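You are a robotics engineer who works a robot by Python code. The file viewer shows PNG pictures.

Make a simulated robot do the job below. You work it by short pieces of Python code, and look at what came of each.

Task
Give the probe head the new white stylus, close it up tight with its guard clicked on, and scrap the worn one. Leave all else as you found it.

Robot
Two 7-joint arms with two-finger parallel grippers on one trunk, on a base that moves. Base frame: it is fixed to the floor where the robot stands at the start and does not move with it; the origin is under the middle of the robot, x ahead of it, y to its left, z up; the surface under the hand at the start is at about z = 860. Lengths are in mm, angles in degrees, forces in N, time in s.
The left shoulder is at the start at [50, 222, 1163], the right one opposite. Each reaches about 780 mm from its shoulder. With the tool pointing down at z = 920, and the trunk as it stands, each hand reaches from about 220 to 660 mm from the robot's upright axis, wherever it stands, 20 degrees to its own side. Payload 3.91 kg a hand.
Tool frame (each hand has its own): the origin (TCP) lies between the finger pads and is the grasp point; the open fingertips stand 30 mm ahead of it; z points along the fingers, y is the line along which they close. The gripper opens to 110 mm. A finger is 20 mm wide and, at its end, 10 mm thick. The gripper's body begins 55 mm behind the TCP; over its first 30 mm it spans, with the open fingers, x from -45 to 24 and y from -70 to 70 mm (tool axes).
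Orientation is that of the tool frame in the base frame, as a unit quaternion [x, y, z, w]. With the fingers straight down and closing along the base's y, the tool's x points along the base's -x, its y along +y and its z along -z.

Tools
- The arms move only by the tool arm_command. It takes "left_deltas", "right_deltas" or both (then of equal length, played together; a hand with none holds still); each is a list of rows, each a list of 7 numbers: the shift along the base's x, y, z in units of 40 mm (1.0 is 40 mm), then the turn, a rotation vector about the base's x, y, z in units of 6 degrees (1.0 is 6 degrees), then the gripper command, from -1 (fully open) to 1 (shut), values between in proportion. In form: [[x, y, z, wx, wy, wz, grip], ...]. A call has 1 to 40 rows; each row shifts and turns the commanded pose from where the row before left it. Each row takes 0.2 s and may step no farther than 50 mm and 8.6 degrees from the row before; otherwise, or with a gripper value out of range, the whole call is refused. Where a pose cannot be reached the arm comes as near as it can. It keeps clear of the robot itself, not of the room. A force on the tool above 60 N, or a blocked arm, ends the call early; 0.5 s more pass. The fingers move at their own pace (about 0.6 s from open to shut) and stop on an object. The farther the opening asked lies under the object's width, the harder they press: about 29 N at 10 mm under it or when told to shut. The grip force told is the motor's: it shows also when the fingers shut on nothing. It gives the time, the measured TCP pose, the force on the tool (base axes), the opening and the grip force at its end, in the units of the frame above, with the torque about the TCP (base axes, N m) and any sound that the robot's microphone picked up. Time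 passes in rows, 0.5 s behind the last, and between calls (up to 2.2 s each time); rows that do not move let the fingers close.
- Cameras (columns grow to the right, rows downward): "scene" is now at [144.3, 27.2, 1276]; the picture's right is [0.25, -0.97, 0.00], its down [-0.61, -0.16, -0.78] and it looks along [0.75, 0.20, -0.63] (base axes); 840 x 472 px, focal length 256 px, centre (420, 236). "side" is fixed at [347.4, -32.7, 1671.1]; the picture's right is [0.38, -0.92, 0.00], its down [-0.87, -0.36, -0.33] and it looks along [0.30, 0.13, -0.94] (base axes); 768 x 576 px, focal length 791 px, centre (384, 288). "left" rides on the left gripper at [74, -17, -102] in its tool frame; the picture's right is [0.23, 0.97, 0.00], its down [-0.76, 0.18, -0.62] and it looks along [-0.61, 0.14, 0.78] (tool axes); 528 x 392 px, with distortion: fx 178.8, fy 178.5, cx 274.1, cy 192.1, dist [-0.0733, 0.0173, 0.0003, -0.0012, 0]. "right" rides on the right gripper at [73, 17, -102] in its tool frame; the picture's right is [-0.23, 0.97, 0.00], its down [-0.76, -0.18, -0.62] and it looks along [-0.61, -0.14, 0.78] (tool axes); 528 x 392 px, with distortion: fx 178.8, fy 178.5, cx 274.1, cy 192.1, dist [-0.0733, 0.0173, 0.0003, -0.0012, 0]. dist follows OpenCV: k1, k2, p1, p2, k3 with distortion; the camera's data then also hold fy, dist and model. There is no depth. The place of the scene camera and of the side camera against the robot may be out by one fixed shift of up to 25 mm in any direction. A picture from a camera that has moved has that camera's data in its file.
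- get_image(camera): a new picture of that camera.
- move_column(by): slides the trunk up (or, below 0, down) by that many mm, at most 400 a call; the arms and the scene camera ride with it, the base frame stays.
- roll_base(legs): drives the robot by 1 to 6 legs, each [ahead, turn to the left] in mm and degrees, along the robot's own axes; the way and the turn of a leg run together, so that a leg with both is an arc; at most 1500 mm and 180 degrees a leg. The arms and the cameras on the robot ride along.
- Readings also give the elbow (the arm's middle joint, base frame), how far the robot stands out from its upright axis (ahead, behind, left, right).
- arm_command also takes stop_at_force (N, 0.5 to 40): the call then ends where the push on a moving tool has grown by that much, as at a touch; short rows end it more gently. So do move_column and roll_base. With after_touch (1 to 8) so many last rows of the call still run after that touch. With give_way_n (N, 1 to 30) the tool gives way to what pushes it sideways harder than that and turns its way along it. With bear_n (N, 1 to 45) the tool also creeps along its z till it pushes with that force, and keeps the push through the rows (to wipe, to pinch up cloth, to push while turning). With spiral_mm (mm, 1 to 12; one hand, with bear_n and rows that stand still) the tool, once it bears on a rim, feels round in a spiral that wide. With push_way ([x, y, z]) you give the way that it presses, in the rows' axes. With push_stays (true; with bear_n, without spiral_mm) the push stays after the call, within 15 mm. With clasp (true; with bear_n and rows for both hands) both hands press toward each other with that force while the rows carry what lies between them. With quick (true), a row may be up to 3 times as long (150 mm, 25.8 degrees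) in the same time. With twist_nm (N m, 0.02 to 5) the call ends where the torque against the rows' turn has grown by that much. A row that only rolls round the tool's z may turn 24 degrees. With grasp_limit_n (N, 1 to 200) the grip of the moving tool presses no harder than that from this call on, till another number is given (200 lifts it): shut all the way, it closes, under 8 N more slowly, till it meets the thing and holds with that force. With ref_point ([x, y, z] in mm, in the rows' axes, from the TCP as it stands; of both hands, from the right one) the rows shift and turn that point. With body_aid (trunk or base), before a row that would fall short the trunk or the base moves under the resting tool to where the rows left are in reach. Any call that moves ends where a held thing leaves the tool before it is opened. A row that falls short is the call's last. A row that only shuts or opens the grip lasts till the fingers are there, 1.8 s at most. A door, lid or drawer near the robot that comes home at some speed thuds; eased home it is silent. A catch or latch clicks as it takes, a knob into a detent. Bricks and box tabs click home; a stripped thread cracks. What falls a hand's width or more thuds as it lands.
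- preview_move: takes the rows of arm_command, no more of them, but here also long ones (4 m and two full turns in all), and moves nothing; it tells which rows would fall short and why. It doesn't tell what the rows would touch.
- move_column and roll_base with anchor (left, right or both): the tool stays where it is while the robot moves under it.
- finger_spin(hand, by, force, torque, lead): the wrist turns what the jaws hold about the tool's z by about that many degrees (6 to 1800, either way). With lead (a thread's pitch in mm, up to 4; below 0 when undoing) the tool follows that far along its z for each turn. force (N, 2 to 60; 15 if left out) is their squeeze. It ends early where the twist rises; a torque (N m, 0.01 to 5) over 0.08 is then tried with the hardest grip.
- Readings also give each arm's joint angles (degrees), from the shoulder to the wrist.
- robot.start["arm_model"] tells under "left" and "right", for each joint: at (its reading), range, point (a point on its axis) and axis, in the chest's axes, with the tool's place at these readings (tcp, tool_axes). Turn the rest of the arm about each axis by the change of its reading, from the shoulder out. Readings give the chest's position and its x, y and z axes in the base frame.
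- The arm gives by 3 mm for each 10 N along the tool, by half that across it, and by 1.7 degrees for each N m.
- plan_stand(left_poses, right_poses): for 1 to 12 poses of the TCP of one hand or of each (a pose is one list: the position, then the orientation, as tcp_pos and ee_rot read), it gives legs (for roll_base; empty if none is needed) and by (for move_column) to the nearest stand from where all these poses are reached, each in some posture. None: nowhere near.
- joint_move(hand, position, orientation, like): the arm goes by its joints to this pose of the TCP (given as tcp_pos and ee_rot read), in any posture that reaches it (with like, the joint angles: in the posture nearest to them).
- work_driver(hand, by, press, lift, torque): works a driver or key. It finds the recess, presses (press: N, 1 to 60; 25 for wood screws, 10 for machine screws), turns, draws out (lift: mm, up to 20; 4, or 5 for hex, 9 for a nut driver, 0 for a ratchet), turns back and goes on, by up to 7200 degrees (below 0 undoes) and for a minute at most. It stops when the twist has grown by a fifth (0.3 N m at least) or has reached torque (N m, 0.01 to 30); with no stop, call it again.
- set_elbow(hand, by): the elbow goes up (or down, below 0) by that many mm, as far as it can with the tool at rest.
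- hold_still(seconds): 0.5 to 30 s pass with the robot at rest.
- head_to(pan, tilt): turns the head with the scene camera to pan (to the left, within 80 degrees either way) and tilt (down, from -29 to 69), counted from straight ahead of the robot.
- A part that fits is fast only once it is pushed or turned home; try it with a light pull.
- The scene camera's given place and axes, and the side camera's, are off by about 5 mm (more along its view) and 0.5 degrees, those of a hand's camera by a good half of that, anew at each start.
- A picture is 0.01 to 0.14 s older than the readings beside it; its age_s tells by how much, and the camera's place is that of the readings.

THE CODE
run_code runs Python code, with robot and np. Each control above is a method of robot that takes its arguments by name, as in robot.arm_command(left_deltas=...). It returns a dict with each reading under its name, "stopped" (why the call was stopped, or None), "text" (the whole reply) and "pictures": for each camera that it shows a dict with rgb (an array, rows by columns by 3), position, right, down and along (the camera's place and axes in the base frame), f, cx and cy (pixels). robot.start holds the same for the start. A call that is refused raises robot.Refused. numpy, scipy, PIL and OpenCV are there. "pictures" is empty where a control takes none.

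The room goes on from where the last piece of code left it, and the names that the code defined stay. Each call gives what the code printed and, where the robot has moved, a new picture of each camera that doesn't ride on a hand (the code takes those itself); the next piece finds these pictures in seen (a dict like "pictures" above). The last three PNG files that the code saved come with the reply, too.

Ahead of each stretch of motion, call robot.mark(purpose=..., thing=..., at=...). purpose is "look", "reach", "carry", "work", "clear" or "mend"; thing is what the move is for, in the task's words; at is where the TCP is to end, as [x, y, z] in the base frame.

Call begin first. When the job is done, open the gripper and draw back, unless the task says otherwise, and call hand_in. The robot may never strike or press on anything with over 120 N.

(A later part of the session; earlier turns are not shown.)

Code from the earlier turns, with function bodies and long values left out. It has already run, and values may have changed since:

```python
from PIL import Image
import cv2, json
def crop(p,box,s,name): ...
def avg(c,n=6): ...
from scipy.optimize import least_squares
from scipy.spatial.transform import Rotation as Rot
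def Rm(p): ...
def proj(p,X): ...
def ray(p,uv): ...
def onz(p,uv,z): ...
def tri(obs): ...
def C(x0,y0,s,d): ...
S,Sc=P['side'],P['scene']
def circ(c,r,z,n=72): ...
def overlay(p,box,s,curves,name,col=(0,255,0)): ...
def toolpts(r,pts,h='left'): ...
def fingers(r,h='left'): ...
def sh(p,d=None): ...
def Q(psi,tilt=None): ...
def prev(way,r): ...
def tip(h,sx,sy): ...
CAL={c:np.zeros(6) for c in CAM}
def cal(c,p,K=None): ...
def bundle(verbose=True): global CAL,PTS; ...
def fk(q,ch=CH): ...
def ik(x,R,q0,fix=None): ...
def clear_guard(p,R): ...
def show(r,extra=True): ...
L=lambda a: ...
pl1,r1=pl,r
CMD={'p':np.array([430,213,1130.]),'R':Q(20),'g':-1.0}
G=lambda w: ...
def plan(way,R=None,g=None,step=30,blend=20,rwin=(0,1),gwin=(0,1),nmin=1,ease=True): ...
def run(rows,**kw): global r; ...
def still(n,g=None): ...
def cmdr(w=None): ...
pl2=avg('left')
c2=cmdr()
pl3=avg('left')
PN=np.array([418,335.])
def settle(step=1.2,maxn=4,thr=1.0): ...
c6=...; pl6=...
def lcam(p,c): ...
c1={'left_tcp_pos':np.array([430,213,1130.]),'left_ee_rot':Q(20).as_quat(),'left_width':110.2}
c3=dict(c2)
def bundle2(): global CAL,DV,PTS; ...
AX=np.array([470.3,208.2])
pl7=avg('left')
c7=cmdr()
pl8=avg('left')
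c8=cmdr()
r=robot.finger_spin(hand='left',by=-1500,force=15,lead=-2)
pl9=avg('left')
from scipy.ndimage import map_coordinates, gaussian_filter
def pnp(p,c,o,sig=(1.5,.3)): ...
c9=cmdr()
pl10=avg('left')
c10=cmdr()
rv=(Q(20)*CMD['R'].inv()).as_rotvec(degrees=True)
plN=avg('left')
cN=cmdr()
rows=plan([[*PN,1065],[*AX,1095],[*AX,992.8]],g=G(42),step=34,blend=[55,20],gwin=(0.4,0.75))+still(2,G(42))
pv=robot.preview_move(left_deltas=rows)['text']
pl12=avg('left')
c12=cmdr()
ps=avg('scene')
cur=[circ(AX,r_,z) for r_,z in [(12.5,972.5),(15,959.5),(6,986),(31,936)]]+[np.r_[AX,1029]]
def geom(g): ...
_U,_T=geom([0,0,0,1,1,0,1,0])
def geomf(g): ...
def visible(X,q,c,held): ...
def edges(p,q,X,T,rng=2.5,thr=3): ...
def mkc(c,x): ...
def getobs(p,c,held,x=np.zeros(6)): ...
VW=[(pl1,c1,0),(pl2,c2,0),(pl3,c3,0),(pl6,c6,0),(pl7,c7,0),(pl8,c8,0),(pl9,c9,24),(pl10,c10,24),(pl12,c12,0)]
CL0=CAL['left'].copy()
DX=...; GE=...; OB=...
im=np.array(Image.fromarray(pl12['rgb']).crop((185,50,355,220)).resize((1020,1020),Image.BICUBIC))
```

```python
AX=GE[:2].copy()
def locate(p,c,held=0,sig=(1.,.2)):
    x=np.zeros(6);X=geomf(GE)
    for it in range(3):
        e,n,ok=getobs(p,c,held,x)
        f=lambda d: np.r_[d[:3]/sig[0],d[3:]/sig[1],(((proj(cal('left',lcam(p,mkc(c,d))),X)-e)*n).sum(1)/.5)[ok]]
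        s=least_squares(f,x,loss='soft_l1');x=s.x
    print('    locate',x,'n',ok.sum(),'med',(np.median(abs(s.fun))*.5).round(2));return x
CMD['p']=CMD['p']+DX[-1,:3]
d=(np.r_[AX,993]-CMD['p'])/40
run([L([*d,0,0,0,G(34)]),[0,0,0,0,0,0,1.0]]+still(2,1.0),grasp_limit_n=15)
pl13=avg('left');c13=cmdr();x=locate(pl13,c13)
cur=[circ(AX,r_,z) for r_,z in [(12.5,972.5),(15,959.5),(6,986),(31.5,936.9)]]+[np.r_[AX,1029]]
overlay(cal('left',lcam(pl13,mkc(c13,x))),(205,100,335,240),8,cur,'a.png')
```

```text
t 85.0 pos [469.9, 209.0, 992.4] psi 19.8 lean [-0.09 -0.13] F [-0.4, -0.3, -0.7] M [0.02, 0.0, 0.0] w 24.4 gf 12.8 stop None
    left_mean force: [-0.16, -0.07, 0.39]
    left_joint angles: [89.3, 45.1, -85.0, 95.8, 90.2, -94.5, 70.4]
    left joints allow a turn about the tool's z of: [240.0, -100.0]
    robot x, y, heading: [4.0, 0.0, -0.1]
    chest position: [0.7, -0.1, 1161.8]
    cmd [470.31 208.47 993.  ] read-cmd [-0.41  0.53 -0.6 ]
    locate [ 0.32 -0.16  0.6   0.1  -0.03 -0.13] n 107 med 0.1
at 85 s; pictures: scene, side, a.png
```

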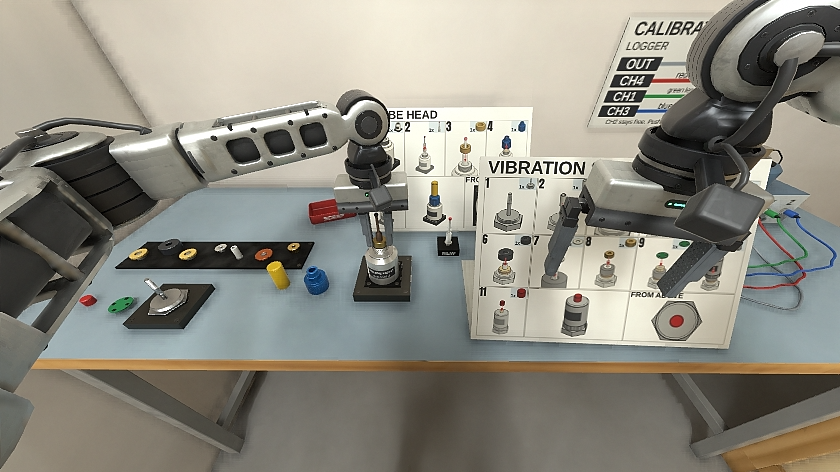

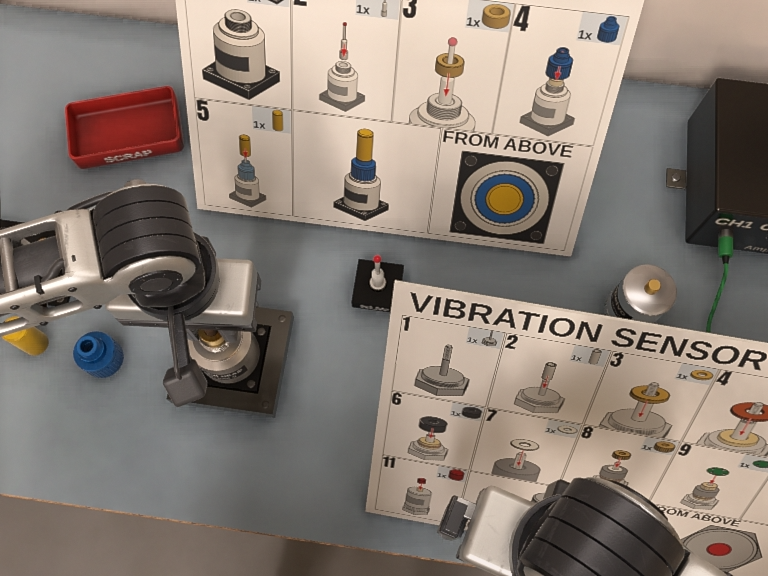

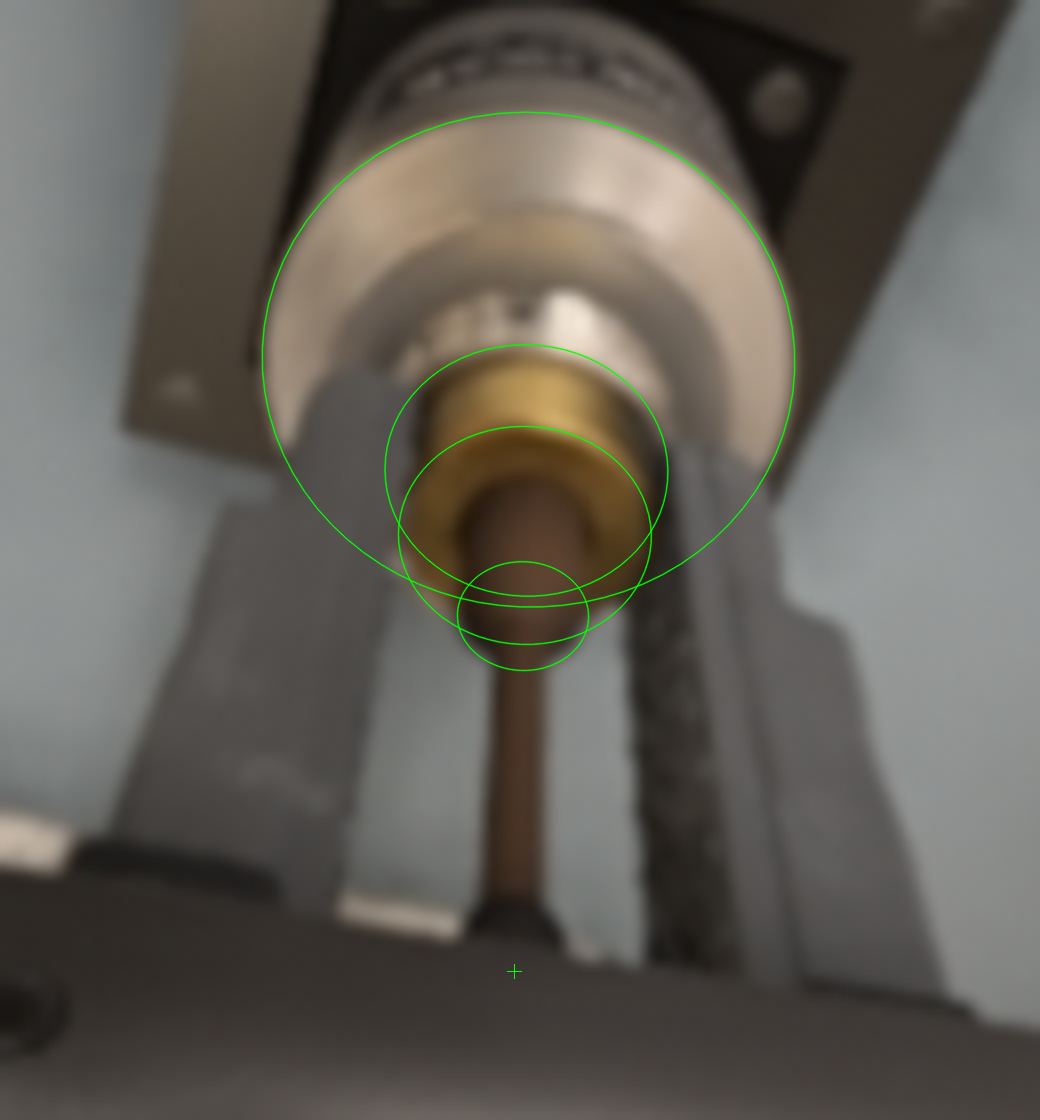

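```python
PR=np.array([492,335.])
robot.mark(purpose='carry',thing='brass ring of the probe head',at=L([*PR,893]))
run([[0,0,d/40,0,0,0,1.0] for d in (2,4,5,6,7,8,10,11,11,11,10)])
pl14=avg('left');c14=cmdr();x=locate(pl14,c14,15);x14=x
overlay(cal('left',lcam(pl14,mkc(c14,x))),(205,80,335,220),8,[circ(AX,r_,z) for r_,z in [(12.5,972.5+85),(15,959.5)]],'a.png')
ps=avg('scene');crop(ps,(340,170,420,290),9,'b.png')
```

```text
t 87.7 pos [470.9, 209.7, 1078.9] psi 19.7 lean [-0.32 -0.17] F [-0.3, -0.2, -0.1] M [-0.02, -0.01, -0.01] w 24.4 gf 13.7 stop None
    left_joint angles: [97.1, 43.0, -79.8, 91.9, 96.1, -104.8, 69.9]
    left joints allow a turn about the tool's z of: [240.0, -100.0]
    robot x, y, heading: [4.0, 0.0, -0.1]
    chest position: [0.8, -0.1, 1161.8]
    cmd [ 470.31  208.47 1078.  ] read-cmd [0.59 1.23 0.9 ]
    locate [ 0.86 -0.08  1.76  0.09  0.05 -0.08] n 125 med 0.1
at 88 s; pictures: scene, side, a.png, b.png
```

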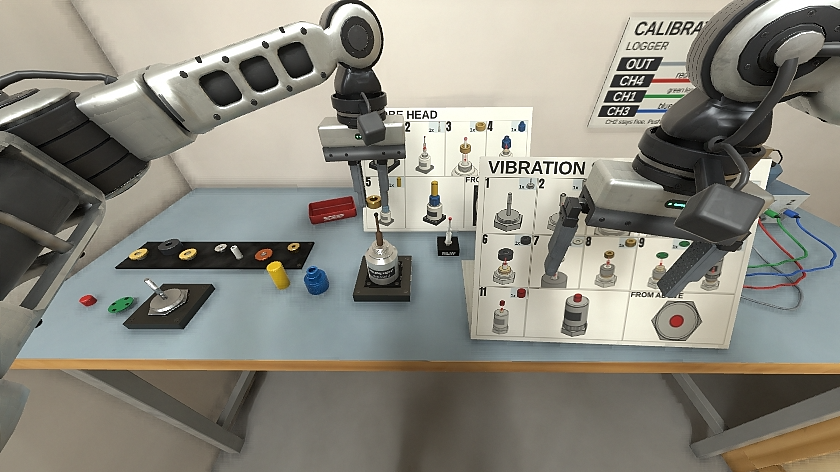

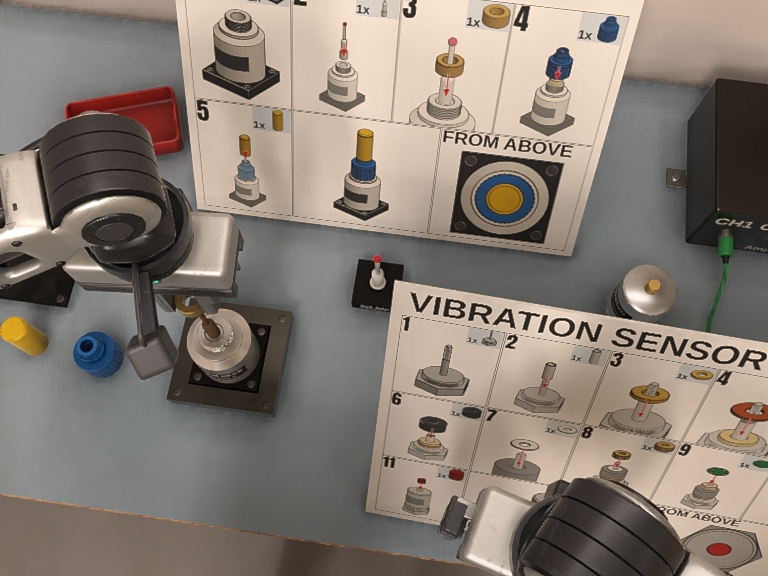

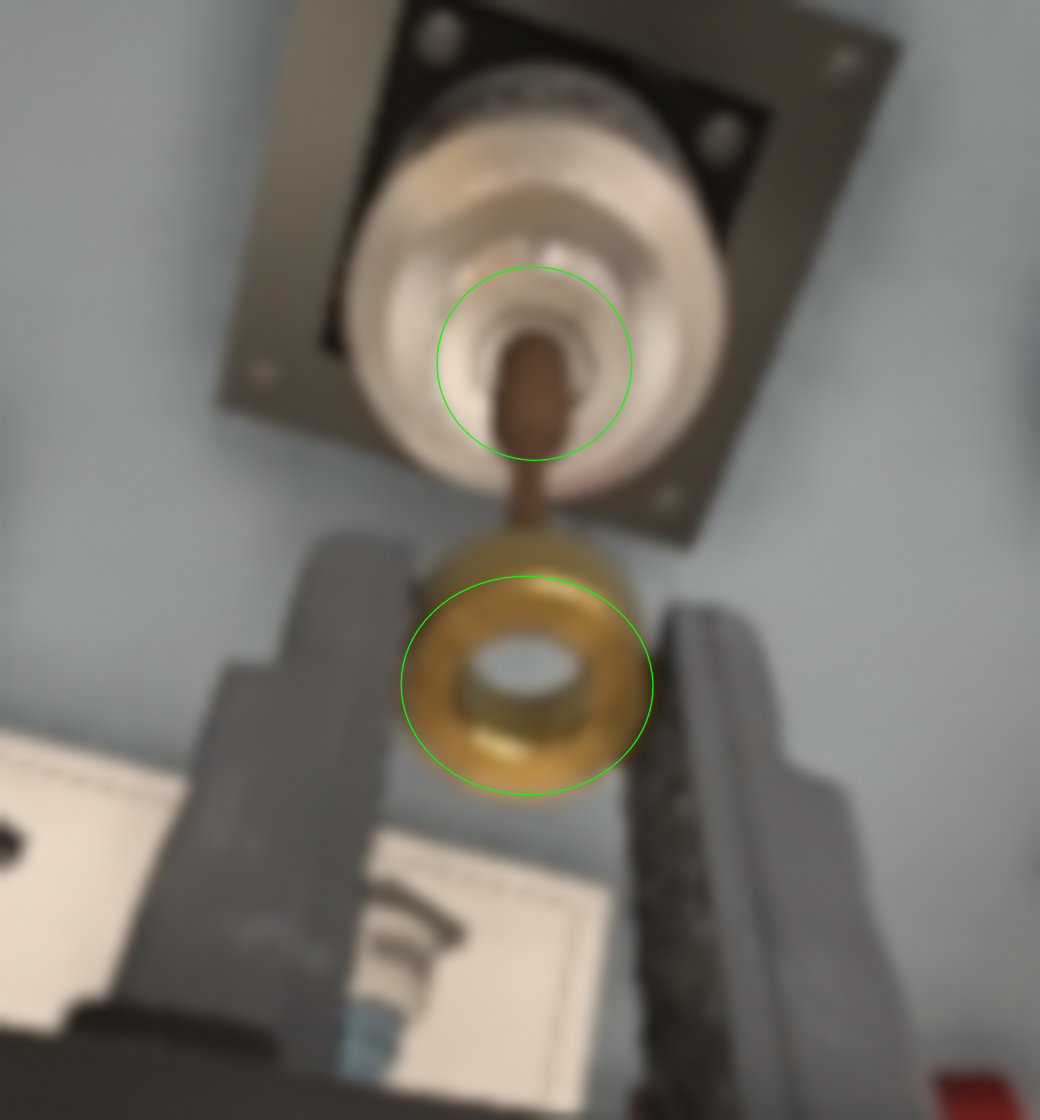

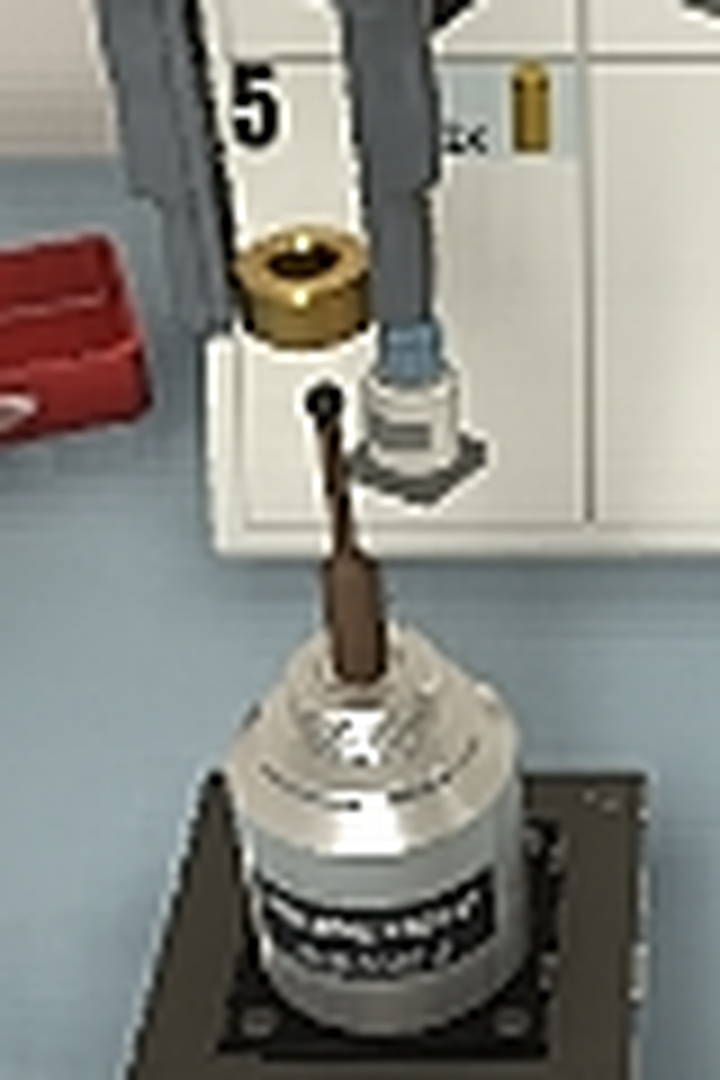

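```python
PR=np.array([490,345.])
robot.mark(purpose='carry',thing='brass ring of the probe head',at=L([*PR,893]))
rows=plan([[*PR,1085],[*PR,900]],step=32,blend=[75])+[[0,0,-3.5/40,0,0,0,1.0],[0,0,-2/40,0,0,0,1.0],[0,0,-1.3/40,0,0,0,1.0]]+still(2)
pv=robot.preview_move(left_deltas=rows)['text'];print(len(rows),pv)
if 'short' not in pv:
    run(rows)
    if r['left_mean force'][2]<0.6: settle(1.3,3,0.6)
ps=avg('scene');pd=avg('side');pl15=avg('left');c15=cmdr();psW,pdW=ps,pd
crop(pd,(180,300,260,380),13,'a.png');crop(ps,(350,200,470,290),11,'b.png');crop(pl15,(205,80,335,220),6,'c.png')
```

```text
18 every row is in reach
t 91.4 pos [489.9, 345.6, 894.6] psi 19.8 lean [-0.23 -0.04] F [-0.4, 0.0, 0.6] M [0.0, 0.01, 0.01] w 24.4 gf 13.2 stop None
    left_mean force: [-0.05, -0.38, 0.24]
    left_joint angles: [77.7, 56.4, -86.7, 83.3, 84.3, -82.5, 46.9]
    left joints allow a turn about the tool's z of: [220.0, -120.0]
    robot x, y, heading: [4.0, 0.0, -0.1]
    chest position: [1.2, -0.2, 1162.1]
    cmd [490.  345.  893.2] read-cmd [-0.1  0.6  1.4]
t 92.1 pos [490.4, 345.7, 893.4] psi 19.8 lean [-0.23 -0.04] F [0.0, -0.1, 0.2] M [-0.02, 0.01, -0.01] w 24.4 gf 14.0 stop None
    left_mean force: [-0.12, -0.36, -0.26]
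    left_joint angles: [77.6, 56.2, -86.7, 83.0, 84.2, -82.3, 46.7]
    left joints allow a turn about the tool's z of: [220.0, -120.0]
    robot x, y, heading: [4.0, 0.0, -0.1]
    chest position: [1.2, -0.2, 1162.1]
    cmd [490.  345.  891.9] read-cmd [0.4 0.7 1.5]
t 92.8 pos [490.0, 345.1, 891.1] psi 19.8 lean [-0.23 -0.04] F [-0.3, -0.6, 0.1] M [-0.05, 0.02, 0.0] w 24.4 gf 13.2 stop None
    left_mean force: [0.18, -0.15, -0.37]
    left_joint angles: [77.5, 56.1, -86.7, 83.0, 84.1, -82.1, 46.9]
    left joints allow a turn about the tool's z of: [220.0, -120.0]
    robot x, y, heading: [4.0, 0.0, -0.1]
    chest position: [1.2, -0.2, 1162.1]
    cmd [490.  345.  890.6] read-cmd [0.  0.1 0.5]
t 93.5 pos [490.1, 345.0, 890.7] psi 19.8 lean [-0.23 -0.04] F [0.1, -0.9, 1.4] M [0.0, -0.01, 0.04] w 24.4 gf 13.8 stop None
    left_mean force: [0.04, 0.0, 0.93]
    left_joint angles: [77.4, 56.1, -86.7, 82.9, 84.1, -82.1, 46.8]
    left joints allow a turn about the tool's z of: [220.0, -120.0]
    robot x, y, heading: [4.0, 0.0, -0.1]
    chest position: [1.1, -0.3, 1162.1]
    cmd [490.  345.  889.3] read-cmd [0.1 0.  1.4]
at 94 s; pictures: scene, side, a.png, b.png, c.png
```

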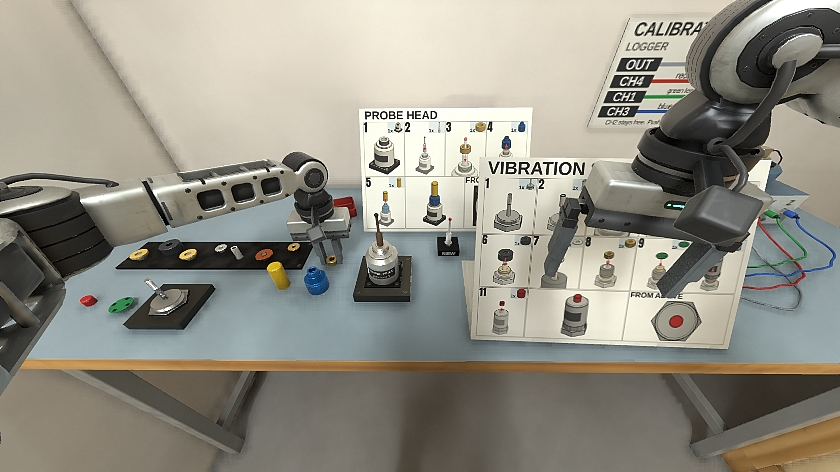

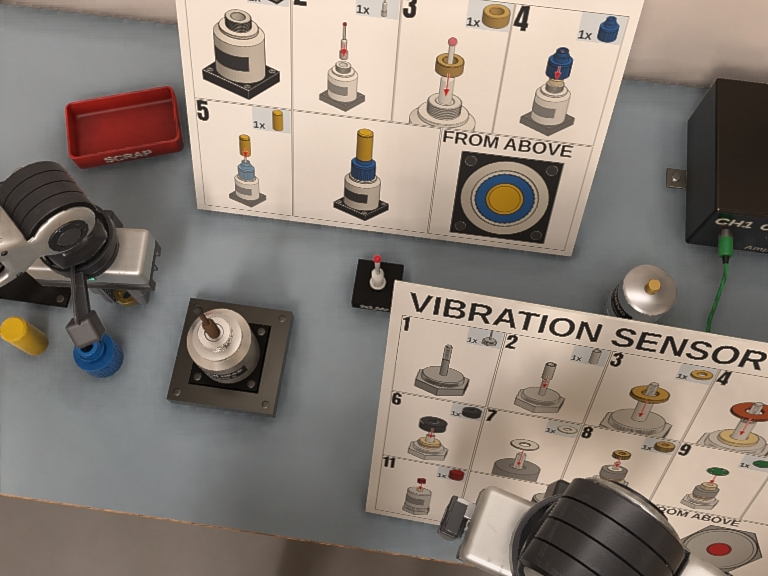

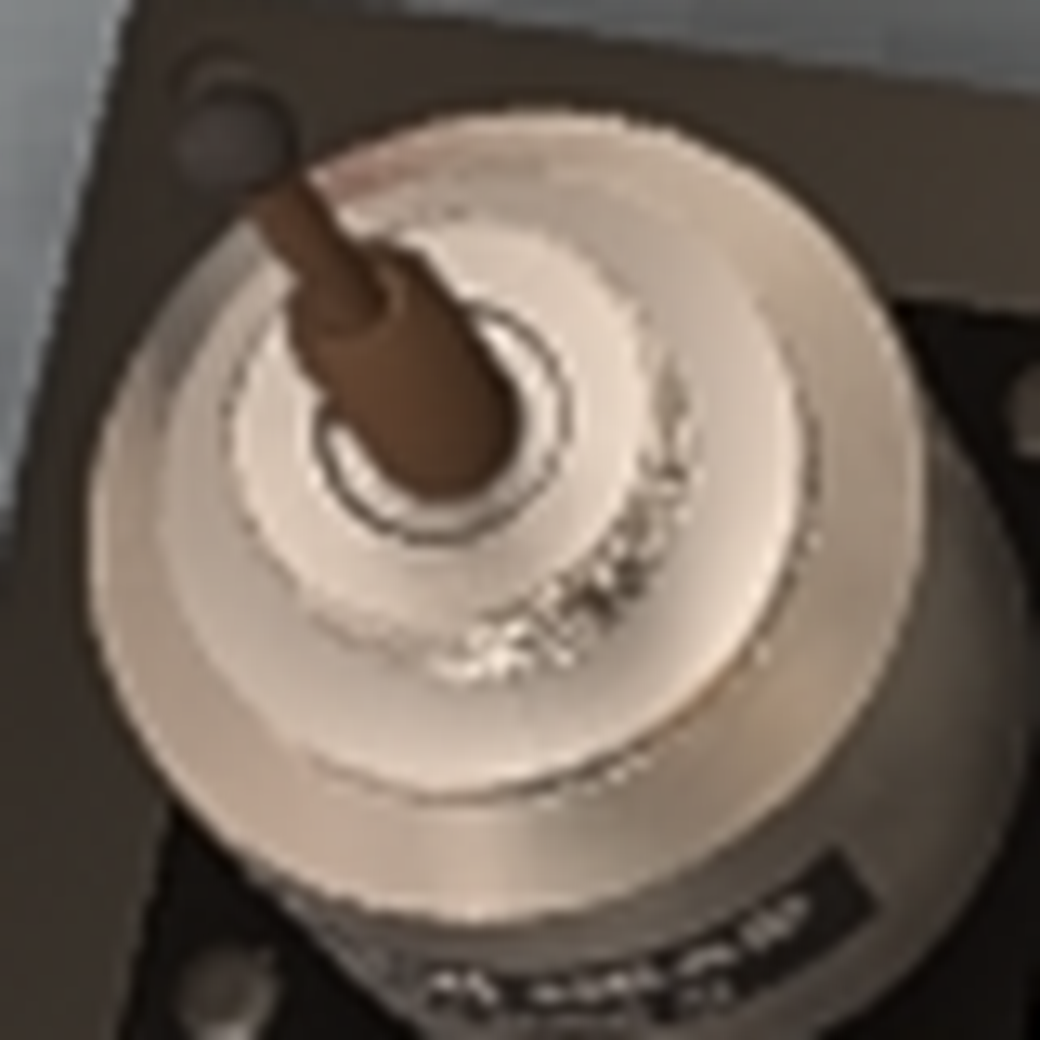

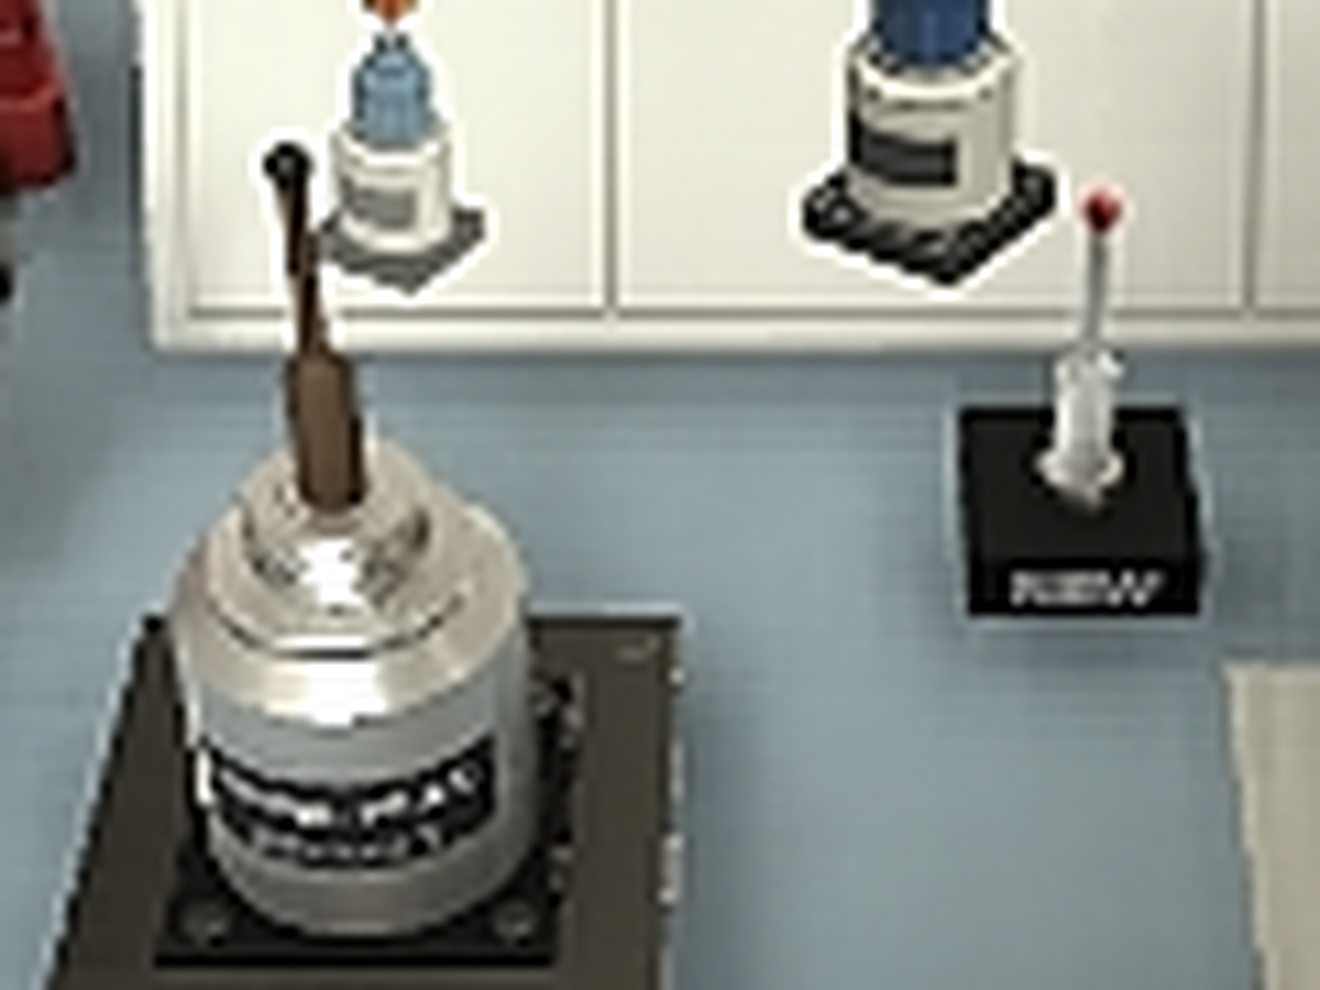

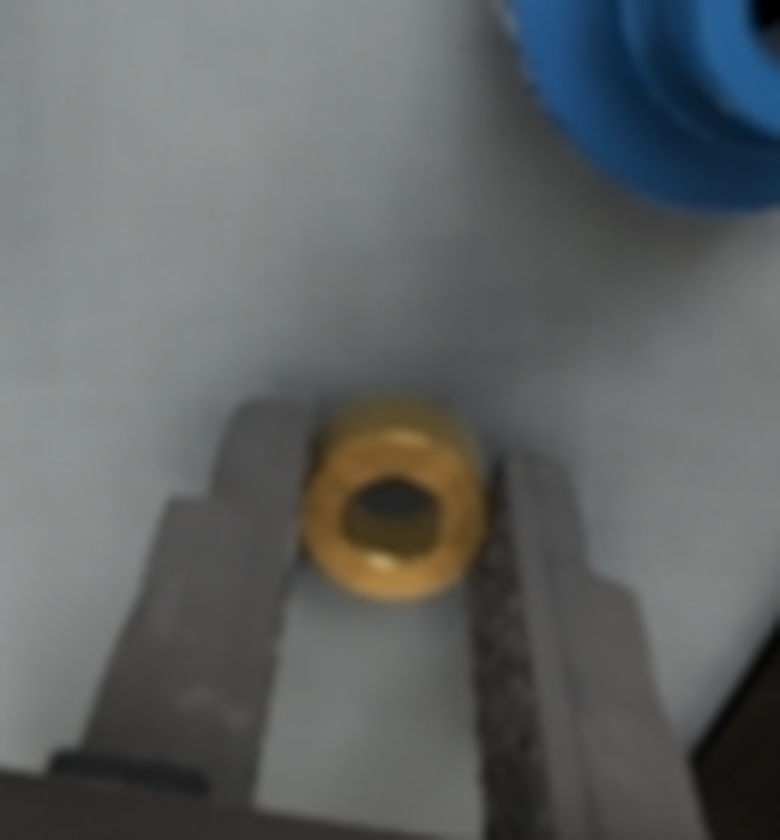

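```python
CMD['p'][2]+=0.8
robot.mark(purpose='clear',thing='brass ring of the probe head',at=L([*PR,891]))
run([[0,0,0.8/40,0,0,0,G(26)],[0,0,0,0,0,0,G(40)]])
plR=avg('left');cR=cmdr()
rows=plan([[*PR,1065],[*AX,1095],[*AX,995]],R=Q(-24),g=G(32),step=34,blend=[55,20],gwin=(0.4,0.75),rwin=(.25,.75))+still(2,G(32))
pv=robot.preview_move(left_deltas=rows)['text'];print(len(rows),pv)
if 'short' not in pv:
    robot.mark(purpose='reach',thing='worn stylus',at=L([*AX,995]))
    run(rows)
pl16=avg('left');c16=cmdr();x=locate(pl16,c16);ps=avg('scene');pd=avg('side')
overlay(cal('left',lcam(pl16,mkc(c16,x))),(205,100,335,240),7,[circ(AX,r_,z) for r_,z in [(15,961),(9,961),(6,986)]]+[np.r_[AX,1029]],'a.png')
crop(S,(55,75,195,180),8,'b.png');crop(psW if False else ps,(295,185,375,235),14,'c.png')
```

```text
t 94.1 pos [489.4, 345.6, 891.7] psi 19.8 lean [-0.23 -0.04] F [0.0, 0.3, 0.4] M [0.02, -0.02, 0.0] w 38.9 gf 0.1 stop None
    left_joint angles: [77.3, 56.1, -86.7, 83.0, 84.1, -82.1, 46.9]
    left joints allow a turn about the tool's z of: [220.0, -120.0]
    robot x, y, heading: [4.0, 0.0, -0.1]
    chest position: [1.2, -0.2, 1162.1]
    cmd [490.  345.  890.9] read-cmd [-0.6  0.6  0.8]
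18 every row is in reach
t 97.8 pos [470.0, 210.3, 995.5] psi -23.9 lean [-0.45  0.09] F [0.0, 0.5, 0.1] M [-0.03, 0.01, 0.01] w 33.0 gf 0.1 stop None
    left_mean force: [0.13, -0.01, -0.07]
    left_joint angles: [90.5, 45.1, -86.6, 95.7, 91.0, -94.0, 26.8]
    left joints allow a turn about the tool's z of: [190.0, -140.0]
    robot x, y, heading: [4.0, 0.0, -0.1]
    chest position: [-1.0, -0.3, 1163.2]
    cmd [470.31 208.47 995.  ] read-cmd [-0.31  1.83  0.5 ]
    locate [0.17 0.4  0.35 0.4  0.25 0.13] n 111 med 0.1
at 98 s; pictures: scene, side, a.png, b.png, c.png
```

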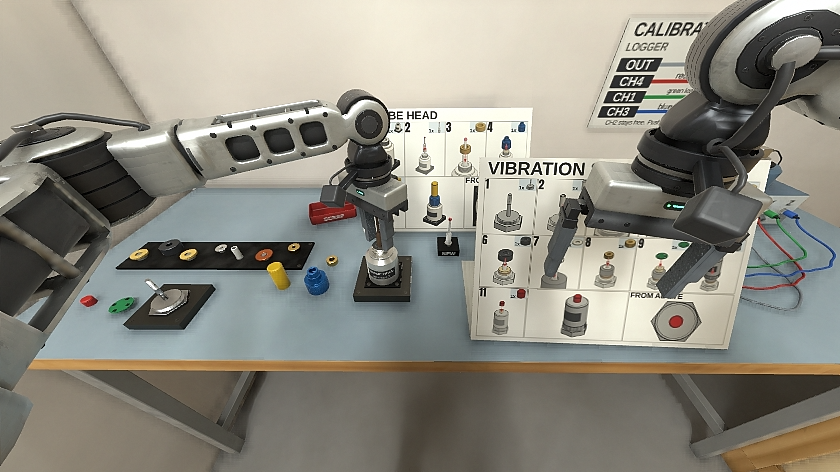

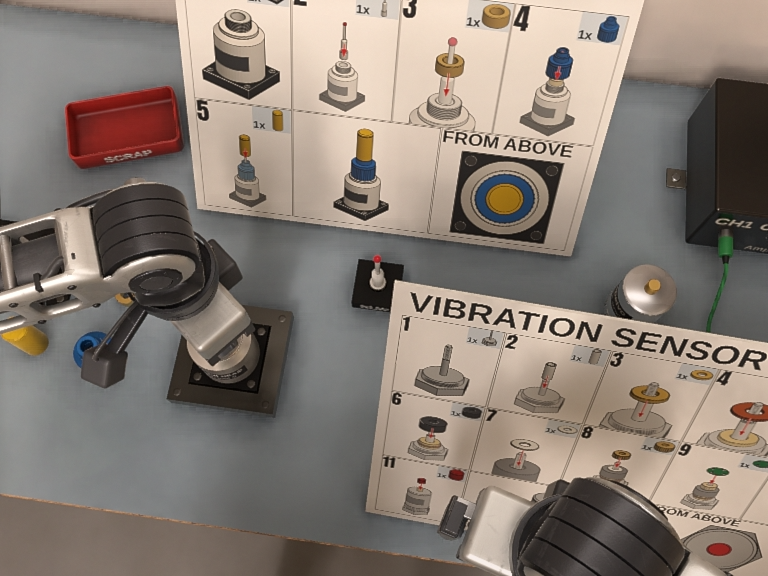

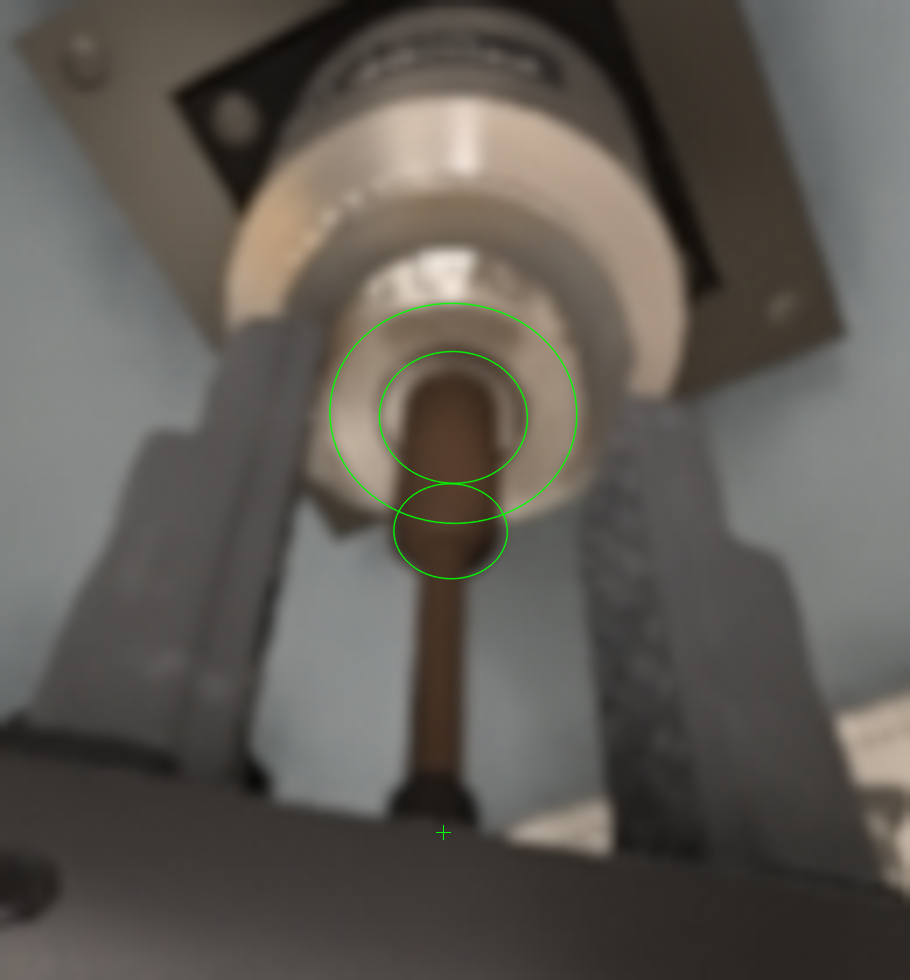

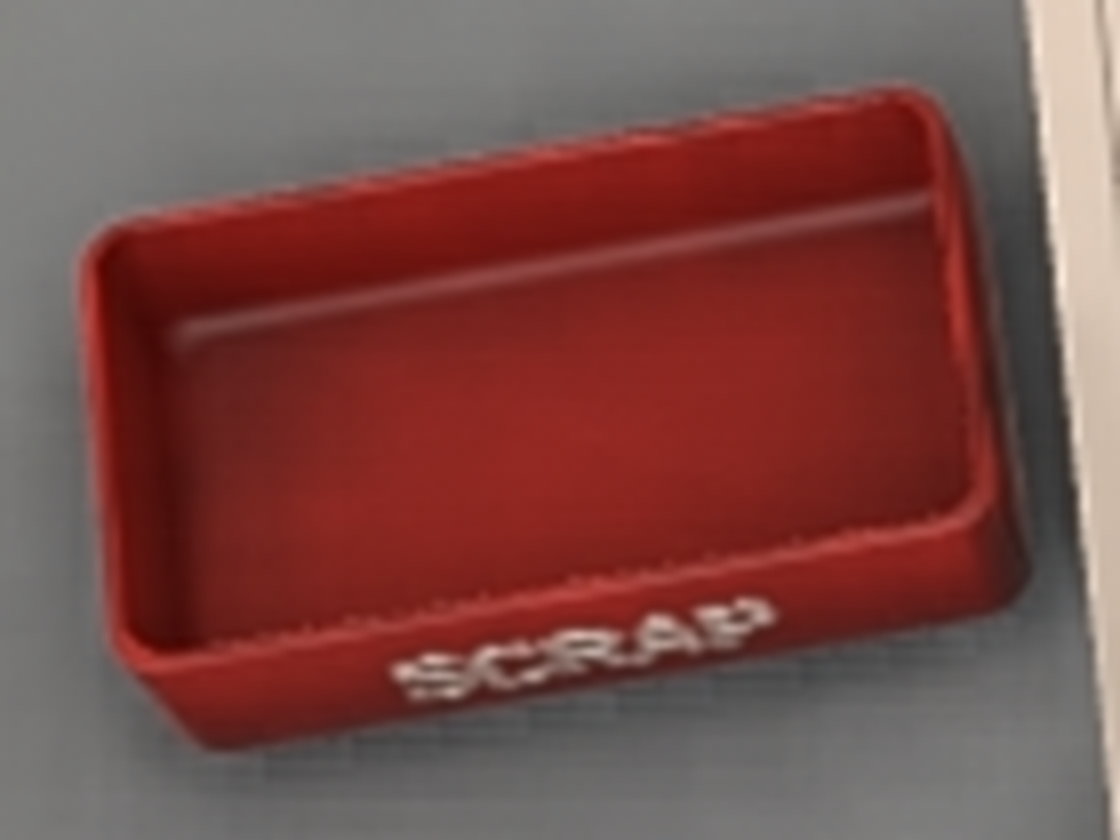

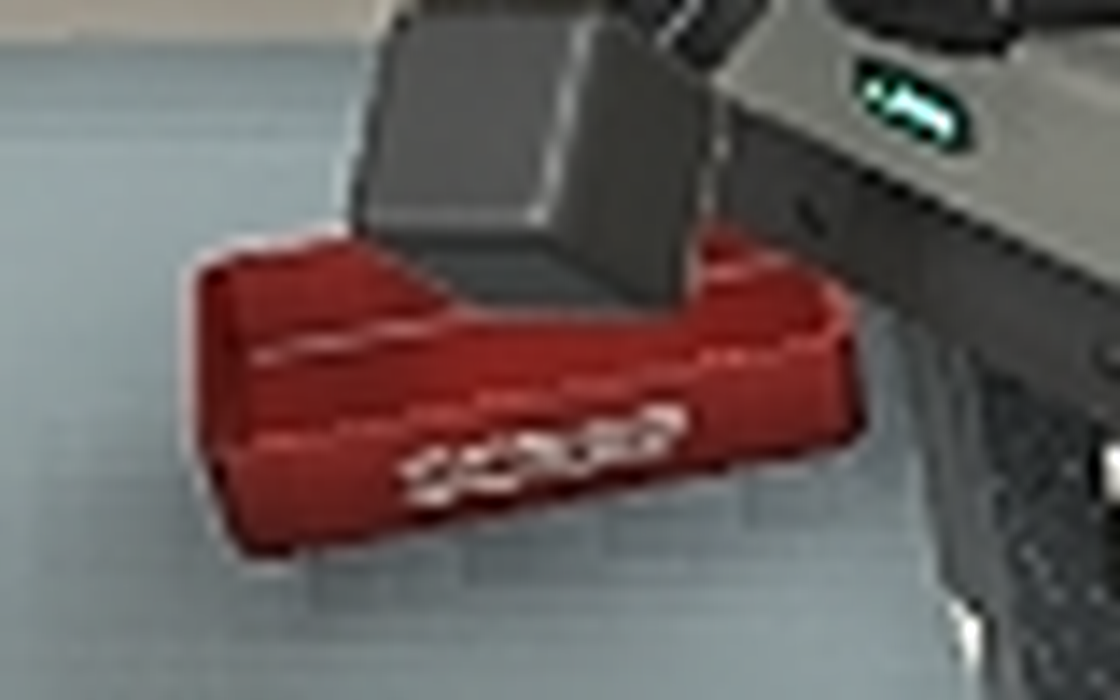

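```python
run([[-0.1/40,-0.4/40,0,0,0,0,G(20)],[0,0,0,0,0,0,1.0]]+still(1,1.0))
CMD['p'][:2]=AX
pl17=avg('left');c17=cmdr();x17=locate(pl17,c17)
robot.mark(purpose='carry',thing='worn stylus',at=[672,426,910])
run([[0,0,d/40,0,0,0,1.0] for d in (2,4,6,8,10,8)])
pl18=avg('left');c18=cmdr();x18=locate(pl18,c18,10);ps18=avg('scene')
Sk=cal('side',S);Sck=cal('scene',ps)
print(tri([(Sk,np.array([55+112/8,75+668/8])),(Sck,np.array([295+203/14,185+452/14]))]),tri([(Sk,np.array([55+78/8,75+225/8])),(Sck,np.array([295+193/14,185+265/14]))]))
TR=np.array([onz(Sk,(55+u/8,75+v/8),890) for u,v in [(78,222),(938,78),(998,515),(110,675)]]);print(TR,TR.mean(0))
a=np.array(Image.fromarray(pl17['rgb']).crop((225,100,315,240)).resize((630,980),Image.BICUBIC));b=np.array(Image.fromarray(pl18['rgb']).crop((225,100,315,240)).resize((630,980),Image.BICUBIC));Image.fromarray(np.hstack([a,b])).save('a.png')
overlay(cal('scene',ps18),(350,195,410,275),13,[circ(AX,r_,z) for r_,z in [(15,961),(8,961+38-18)]],'b.png')
```

```text
t 99.4 pos [470.2, 208.8, 995.1] psi -23.9 lean [-0.34  0.07] F [-0.1, -0.6, -0.3] M [0.02, -0.02, 0.0] w 10.7 gf 14.1 stop None
    left_mean force: [-0.5, -0.13, 0.38]
    left_joint angles: [90.5, 45.0, -86.6, 95.6, 91.0, -94.0, 26.8]
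    left joints allow a turn about the tool's z of: [190.0, -140.0]
    robot x, y, heading: [4.0, 0.0, -0.1]
    chest position: [-0.9, -0.3, 1163.2]
    cmd [470.21 208.07 995.  ] read-cmd [-0.01  0.73  0.1 ]
    locate [ 0.2  -0.29  0.37  0.42  0.2   0.14] n 120 med 0.1
t 101.1 pos [471.4, 209.5, 1034.0] psi -23.9 lean [-0.34  0.07] F [0.8, 0.2, -0.3] M [-0.01, 0.01, 0.01] w 10.7 gf 14.6 stop None
    left_joint angles: [94.0, 44.6, -84.1, 94.7, 93.8, -98.7, 26.7]
    left joints allow a turn about the tool's z of: [190.0, -140.0]
    robot x, y, heading: [4.0, 0.0, -0.1]
    chest position: [-0.9, -0.3, 1163.2]
    cmd [ 470.31  208.47 1033.  ] read-cmd [1.09 1.03 1.  ]
    locate [-0.02 -0.25  1.02  0.53  0.35  0.08] n 120 med 0.1
(array([601.77, 471.45, 887.41]), [array([0.79, 0.06]), array([-0.33, -0.05])]) (array([663.05, 514.53, 884.7 ]), [array([0.29, 0.03]), array([-0.12, -0.02])])
[[661.23 511.52 890.  ]
 [729.95 409.23 890.  ]
 [669.73 368.04 890.  ]
 [599.58 470.38 890.  ]] [665.13 439.8  890.  ]
at 101 s; pictures: scene, side, a.png, b.png
```

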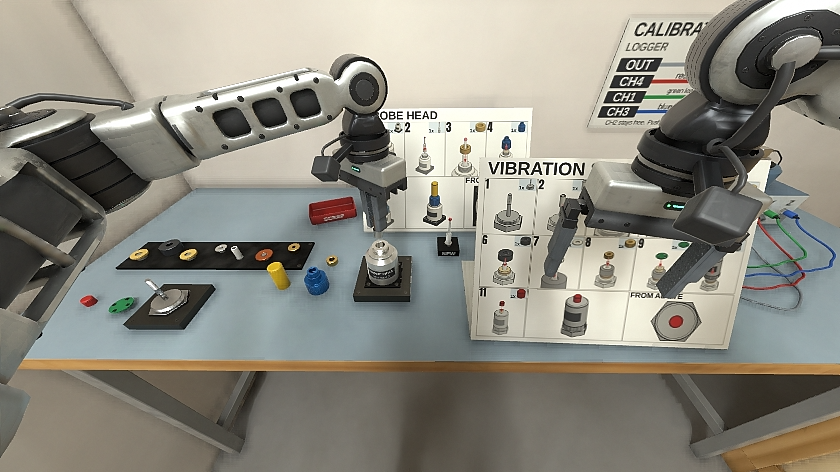

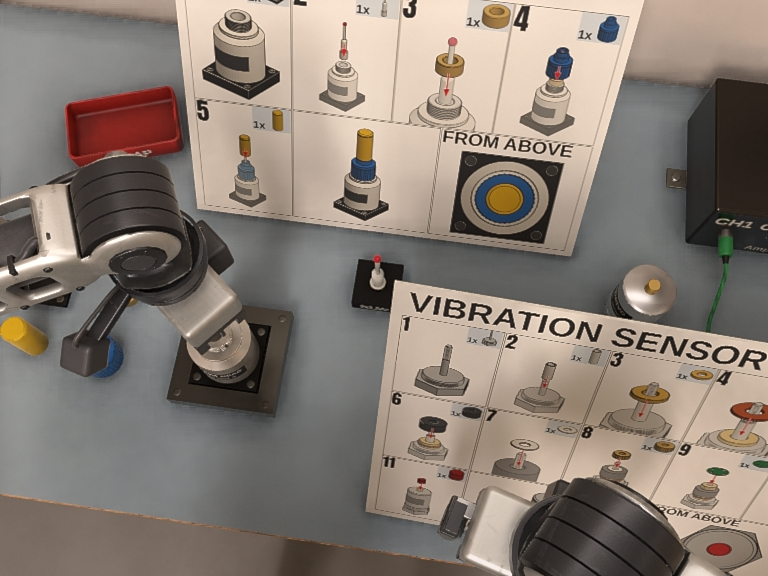

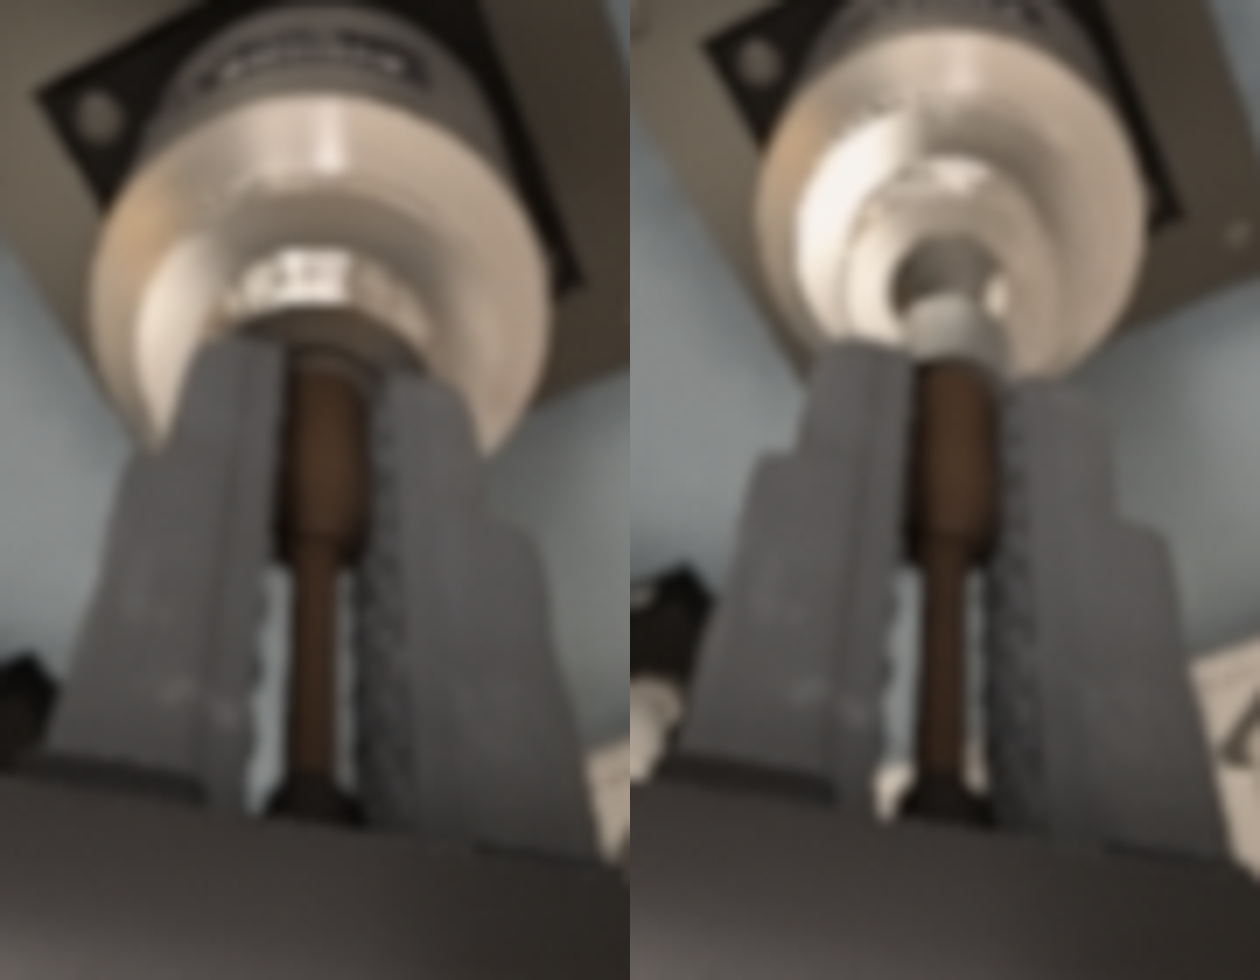

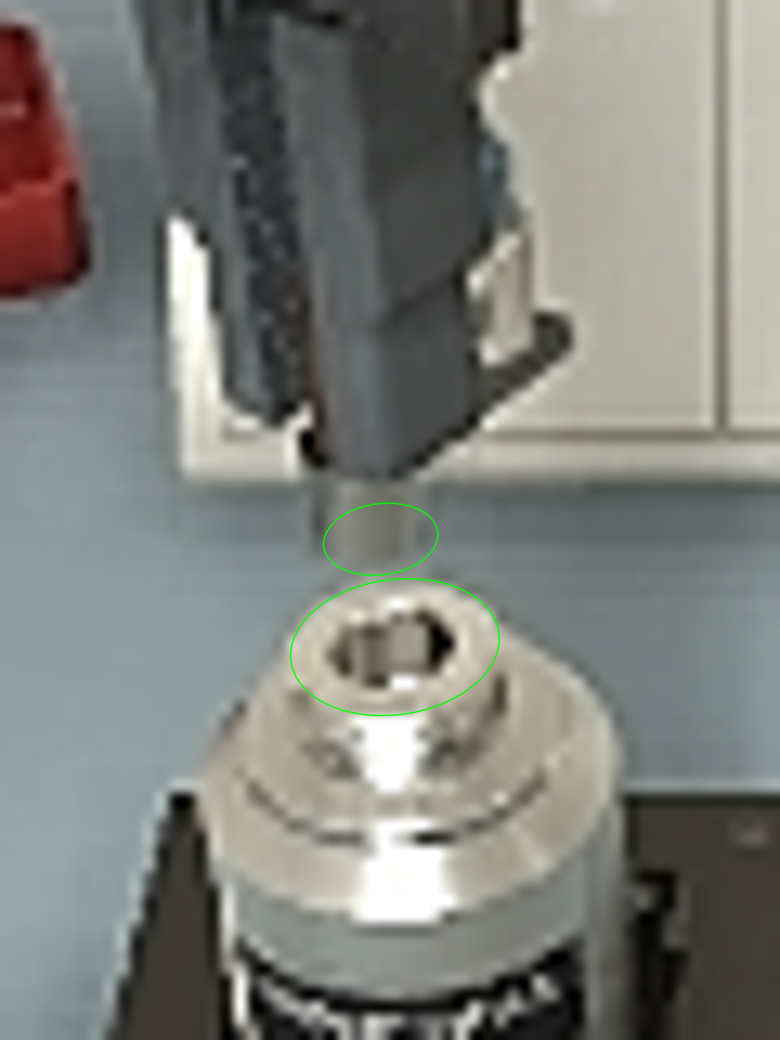

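```python
CMD['R']=Rot.from_rotvec([0.25,0.25,0],degrees=True)*Q(-23.9)
az=np.radians(-24);dT=np.array([np.cos(az),np.sin(az),0]);RT=Q(-24,tilt=np.array([np.sin(az),-np.cos(az),0])*48)
print(RT.apply([0,0,1]))
PT=np.array([671.9,430,908.])
rows=plan([[560,340,1040],[660,434,975],PT],R=RT,step=32,blend=[50,30],rwin=(0.1,0.75))
pv=robot.preview_move(left_deltas=rows)['text'];print(len(rows),pv)
if 'short' not in pv:
    robot.mark(purpose='carry',thing='worn stylus',at=L(PT))
    run(rows+still(2))
    pl=avg('left');crop(pl,(150,60,390,260),4.5,'a.png');ps=avg('scene');crop(ps,(240,140,380,250),8,'b.png');pd=avg('side');crop(pd,(0,50,220,260),5,'c.png')
```

```text
[ 0.68 -0.3  -0.67]
17 every row is in reach
t 105.0 pos [673.1, 432.0, 908.1] psi -24.2 lean [ 38.81 -17.92] F [0.8, 0.0, 0.3] M [0.01, 0.03, 0.0] w 10.7 gf 14.1 stop None
    left_mean force: [-0.26, 0.06, -0.56]
    left_joint angles: [68.4, 41.0, -64.0, 29.5, 111.4, -47.6, -56.6]
    left joints allow a turn about the tool's z of: [110.0, -230.0]
    robot x, y, heading: [4.0, 0.0, -0.1]
    chest position: [-0.9, -0.3, 1163.3]
    cmd [671.9 430.  908. ] read-cmd [1.2 2.  0.1]
at 105 s; pictures: scene, side, a.png, b.png, c.png
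```

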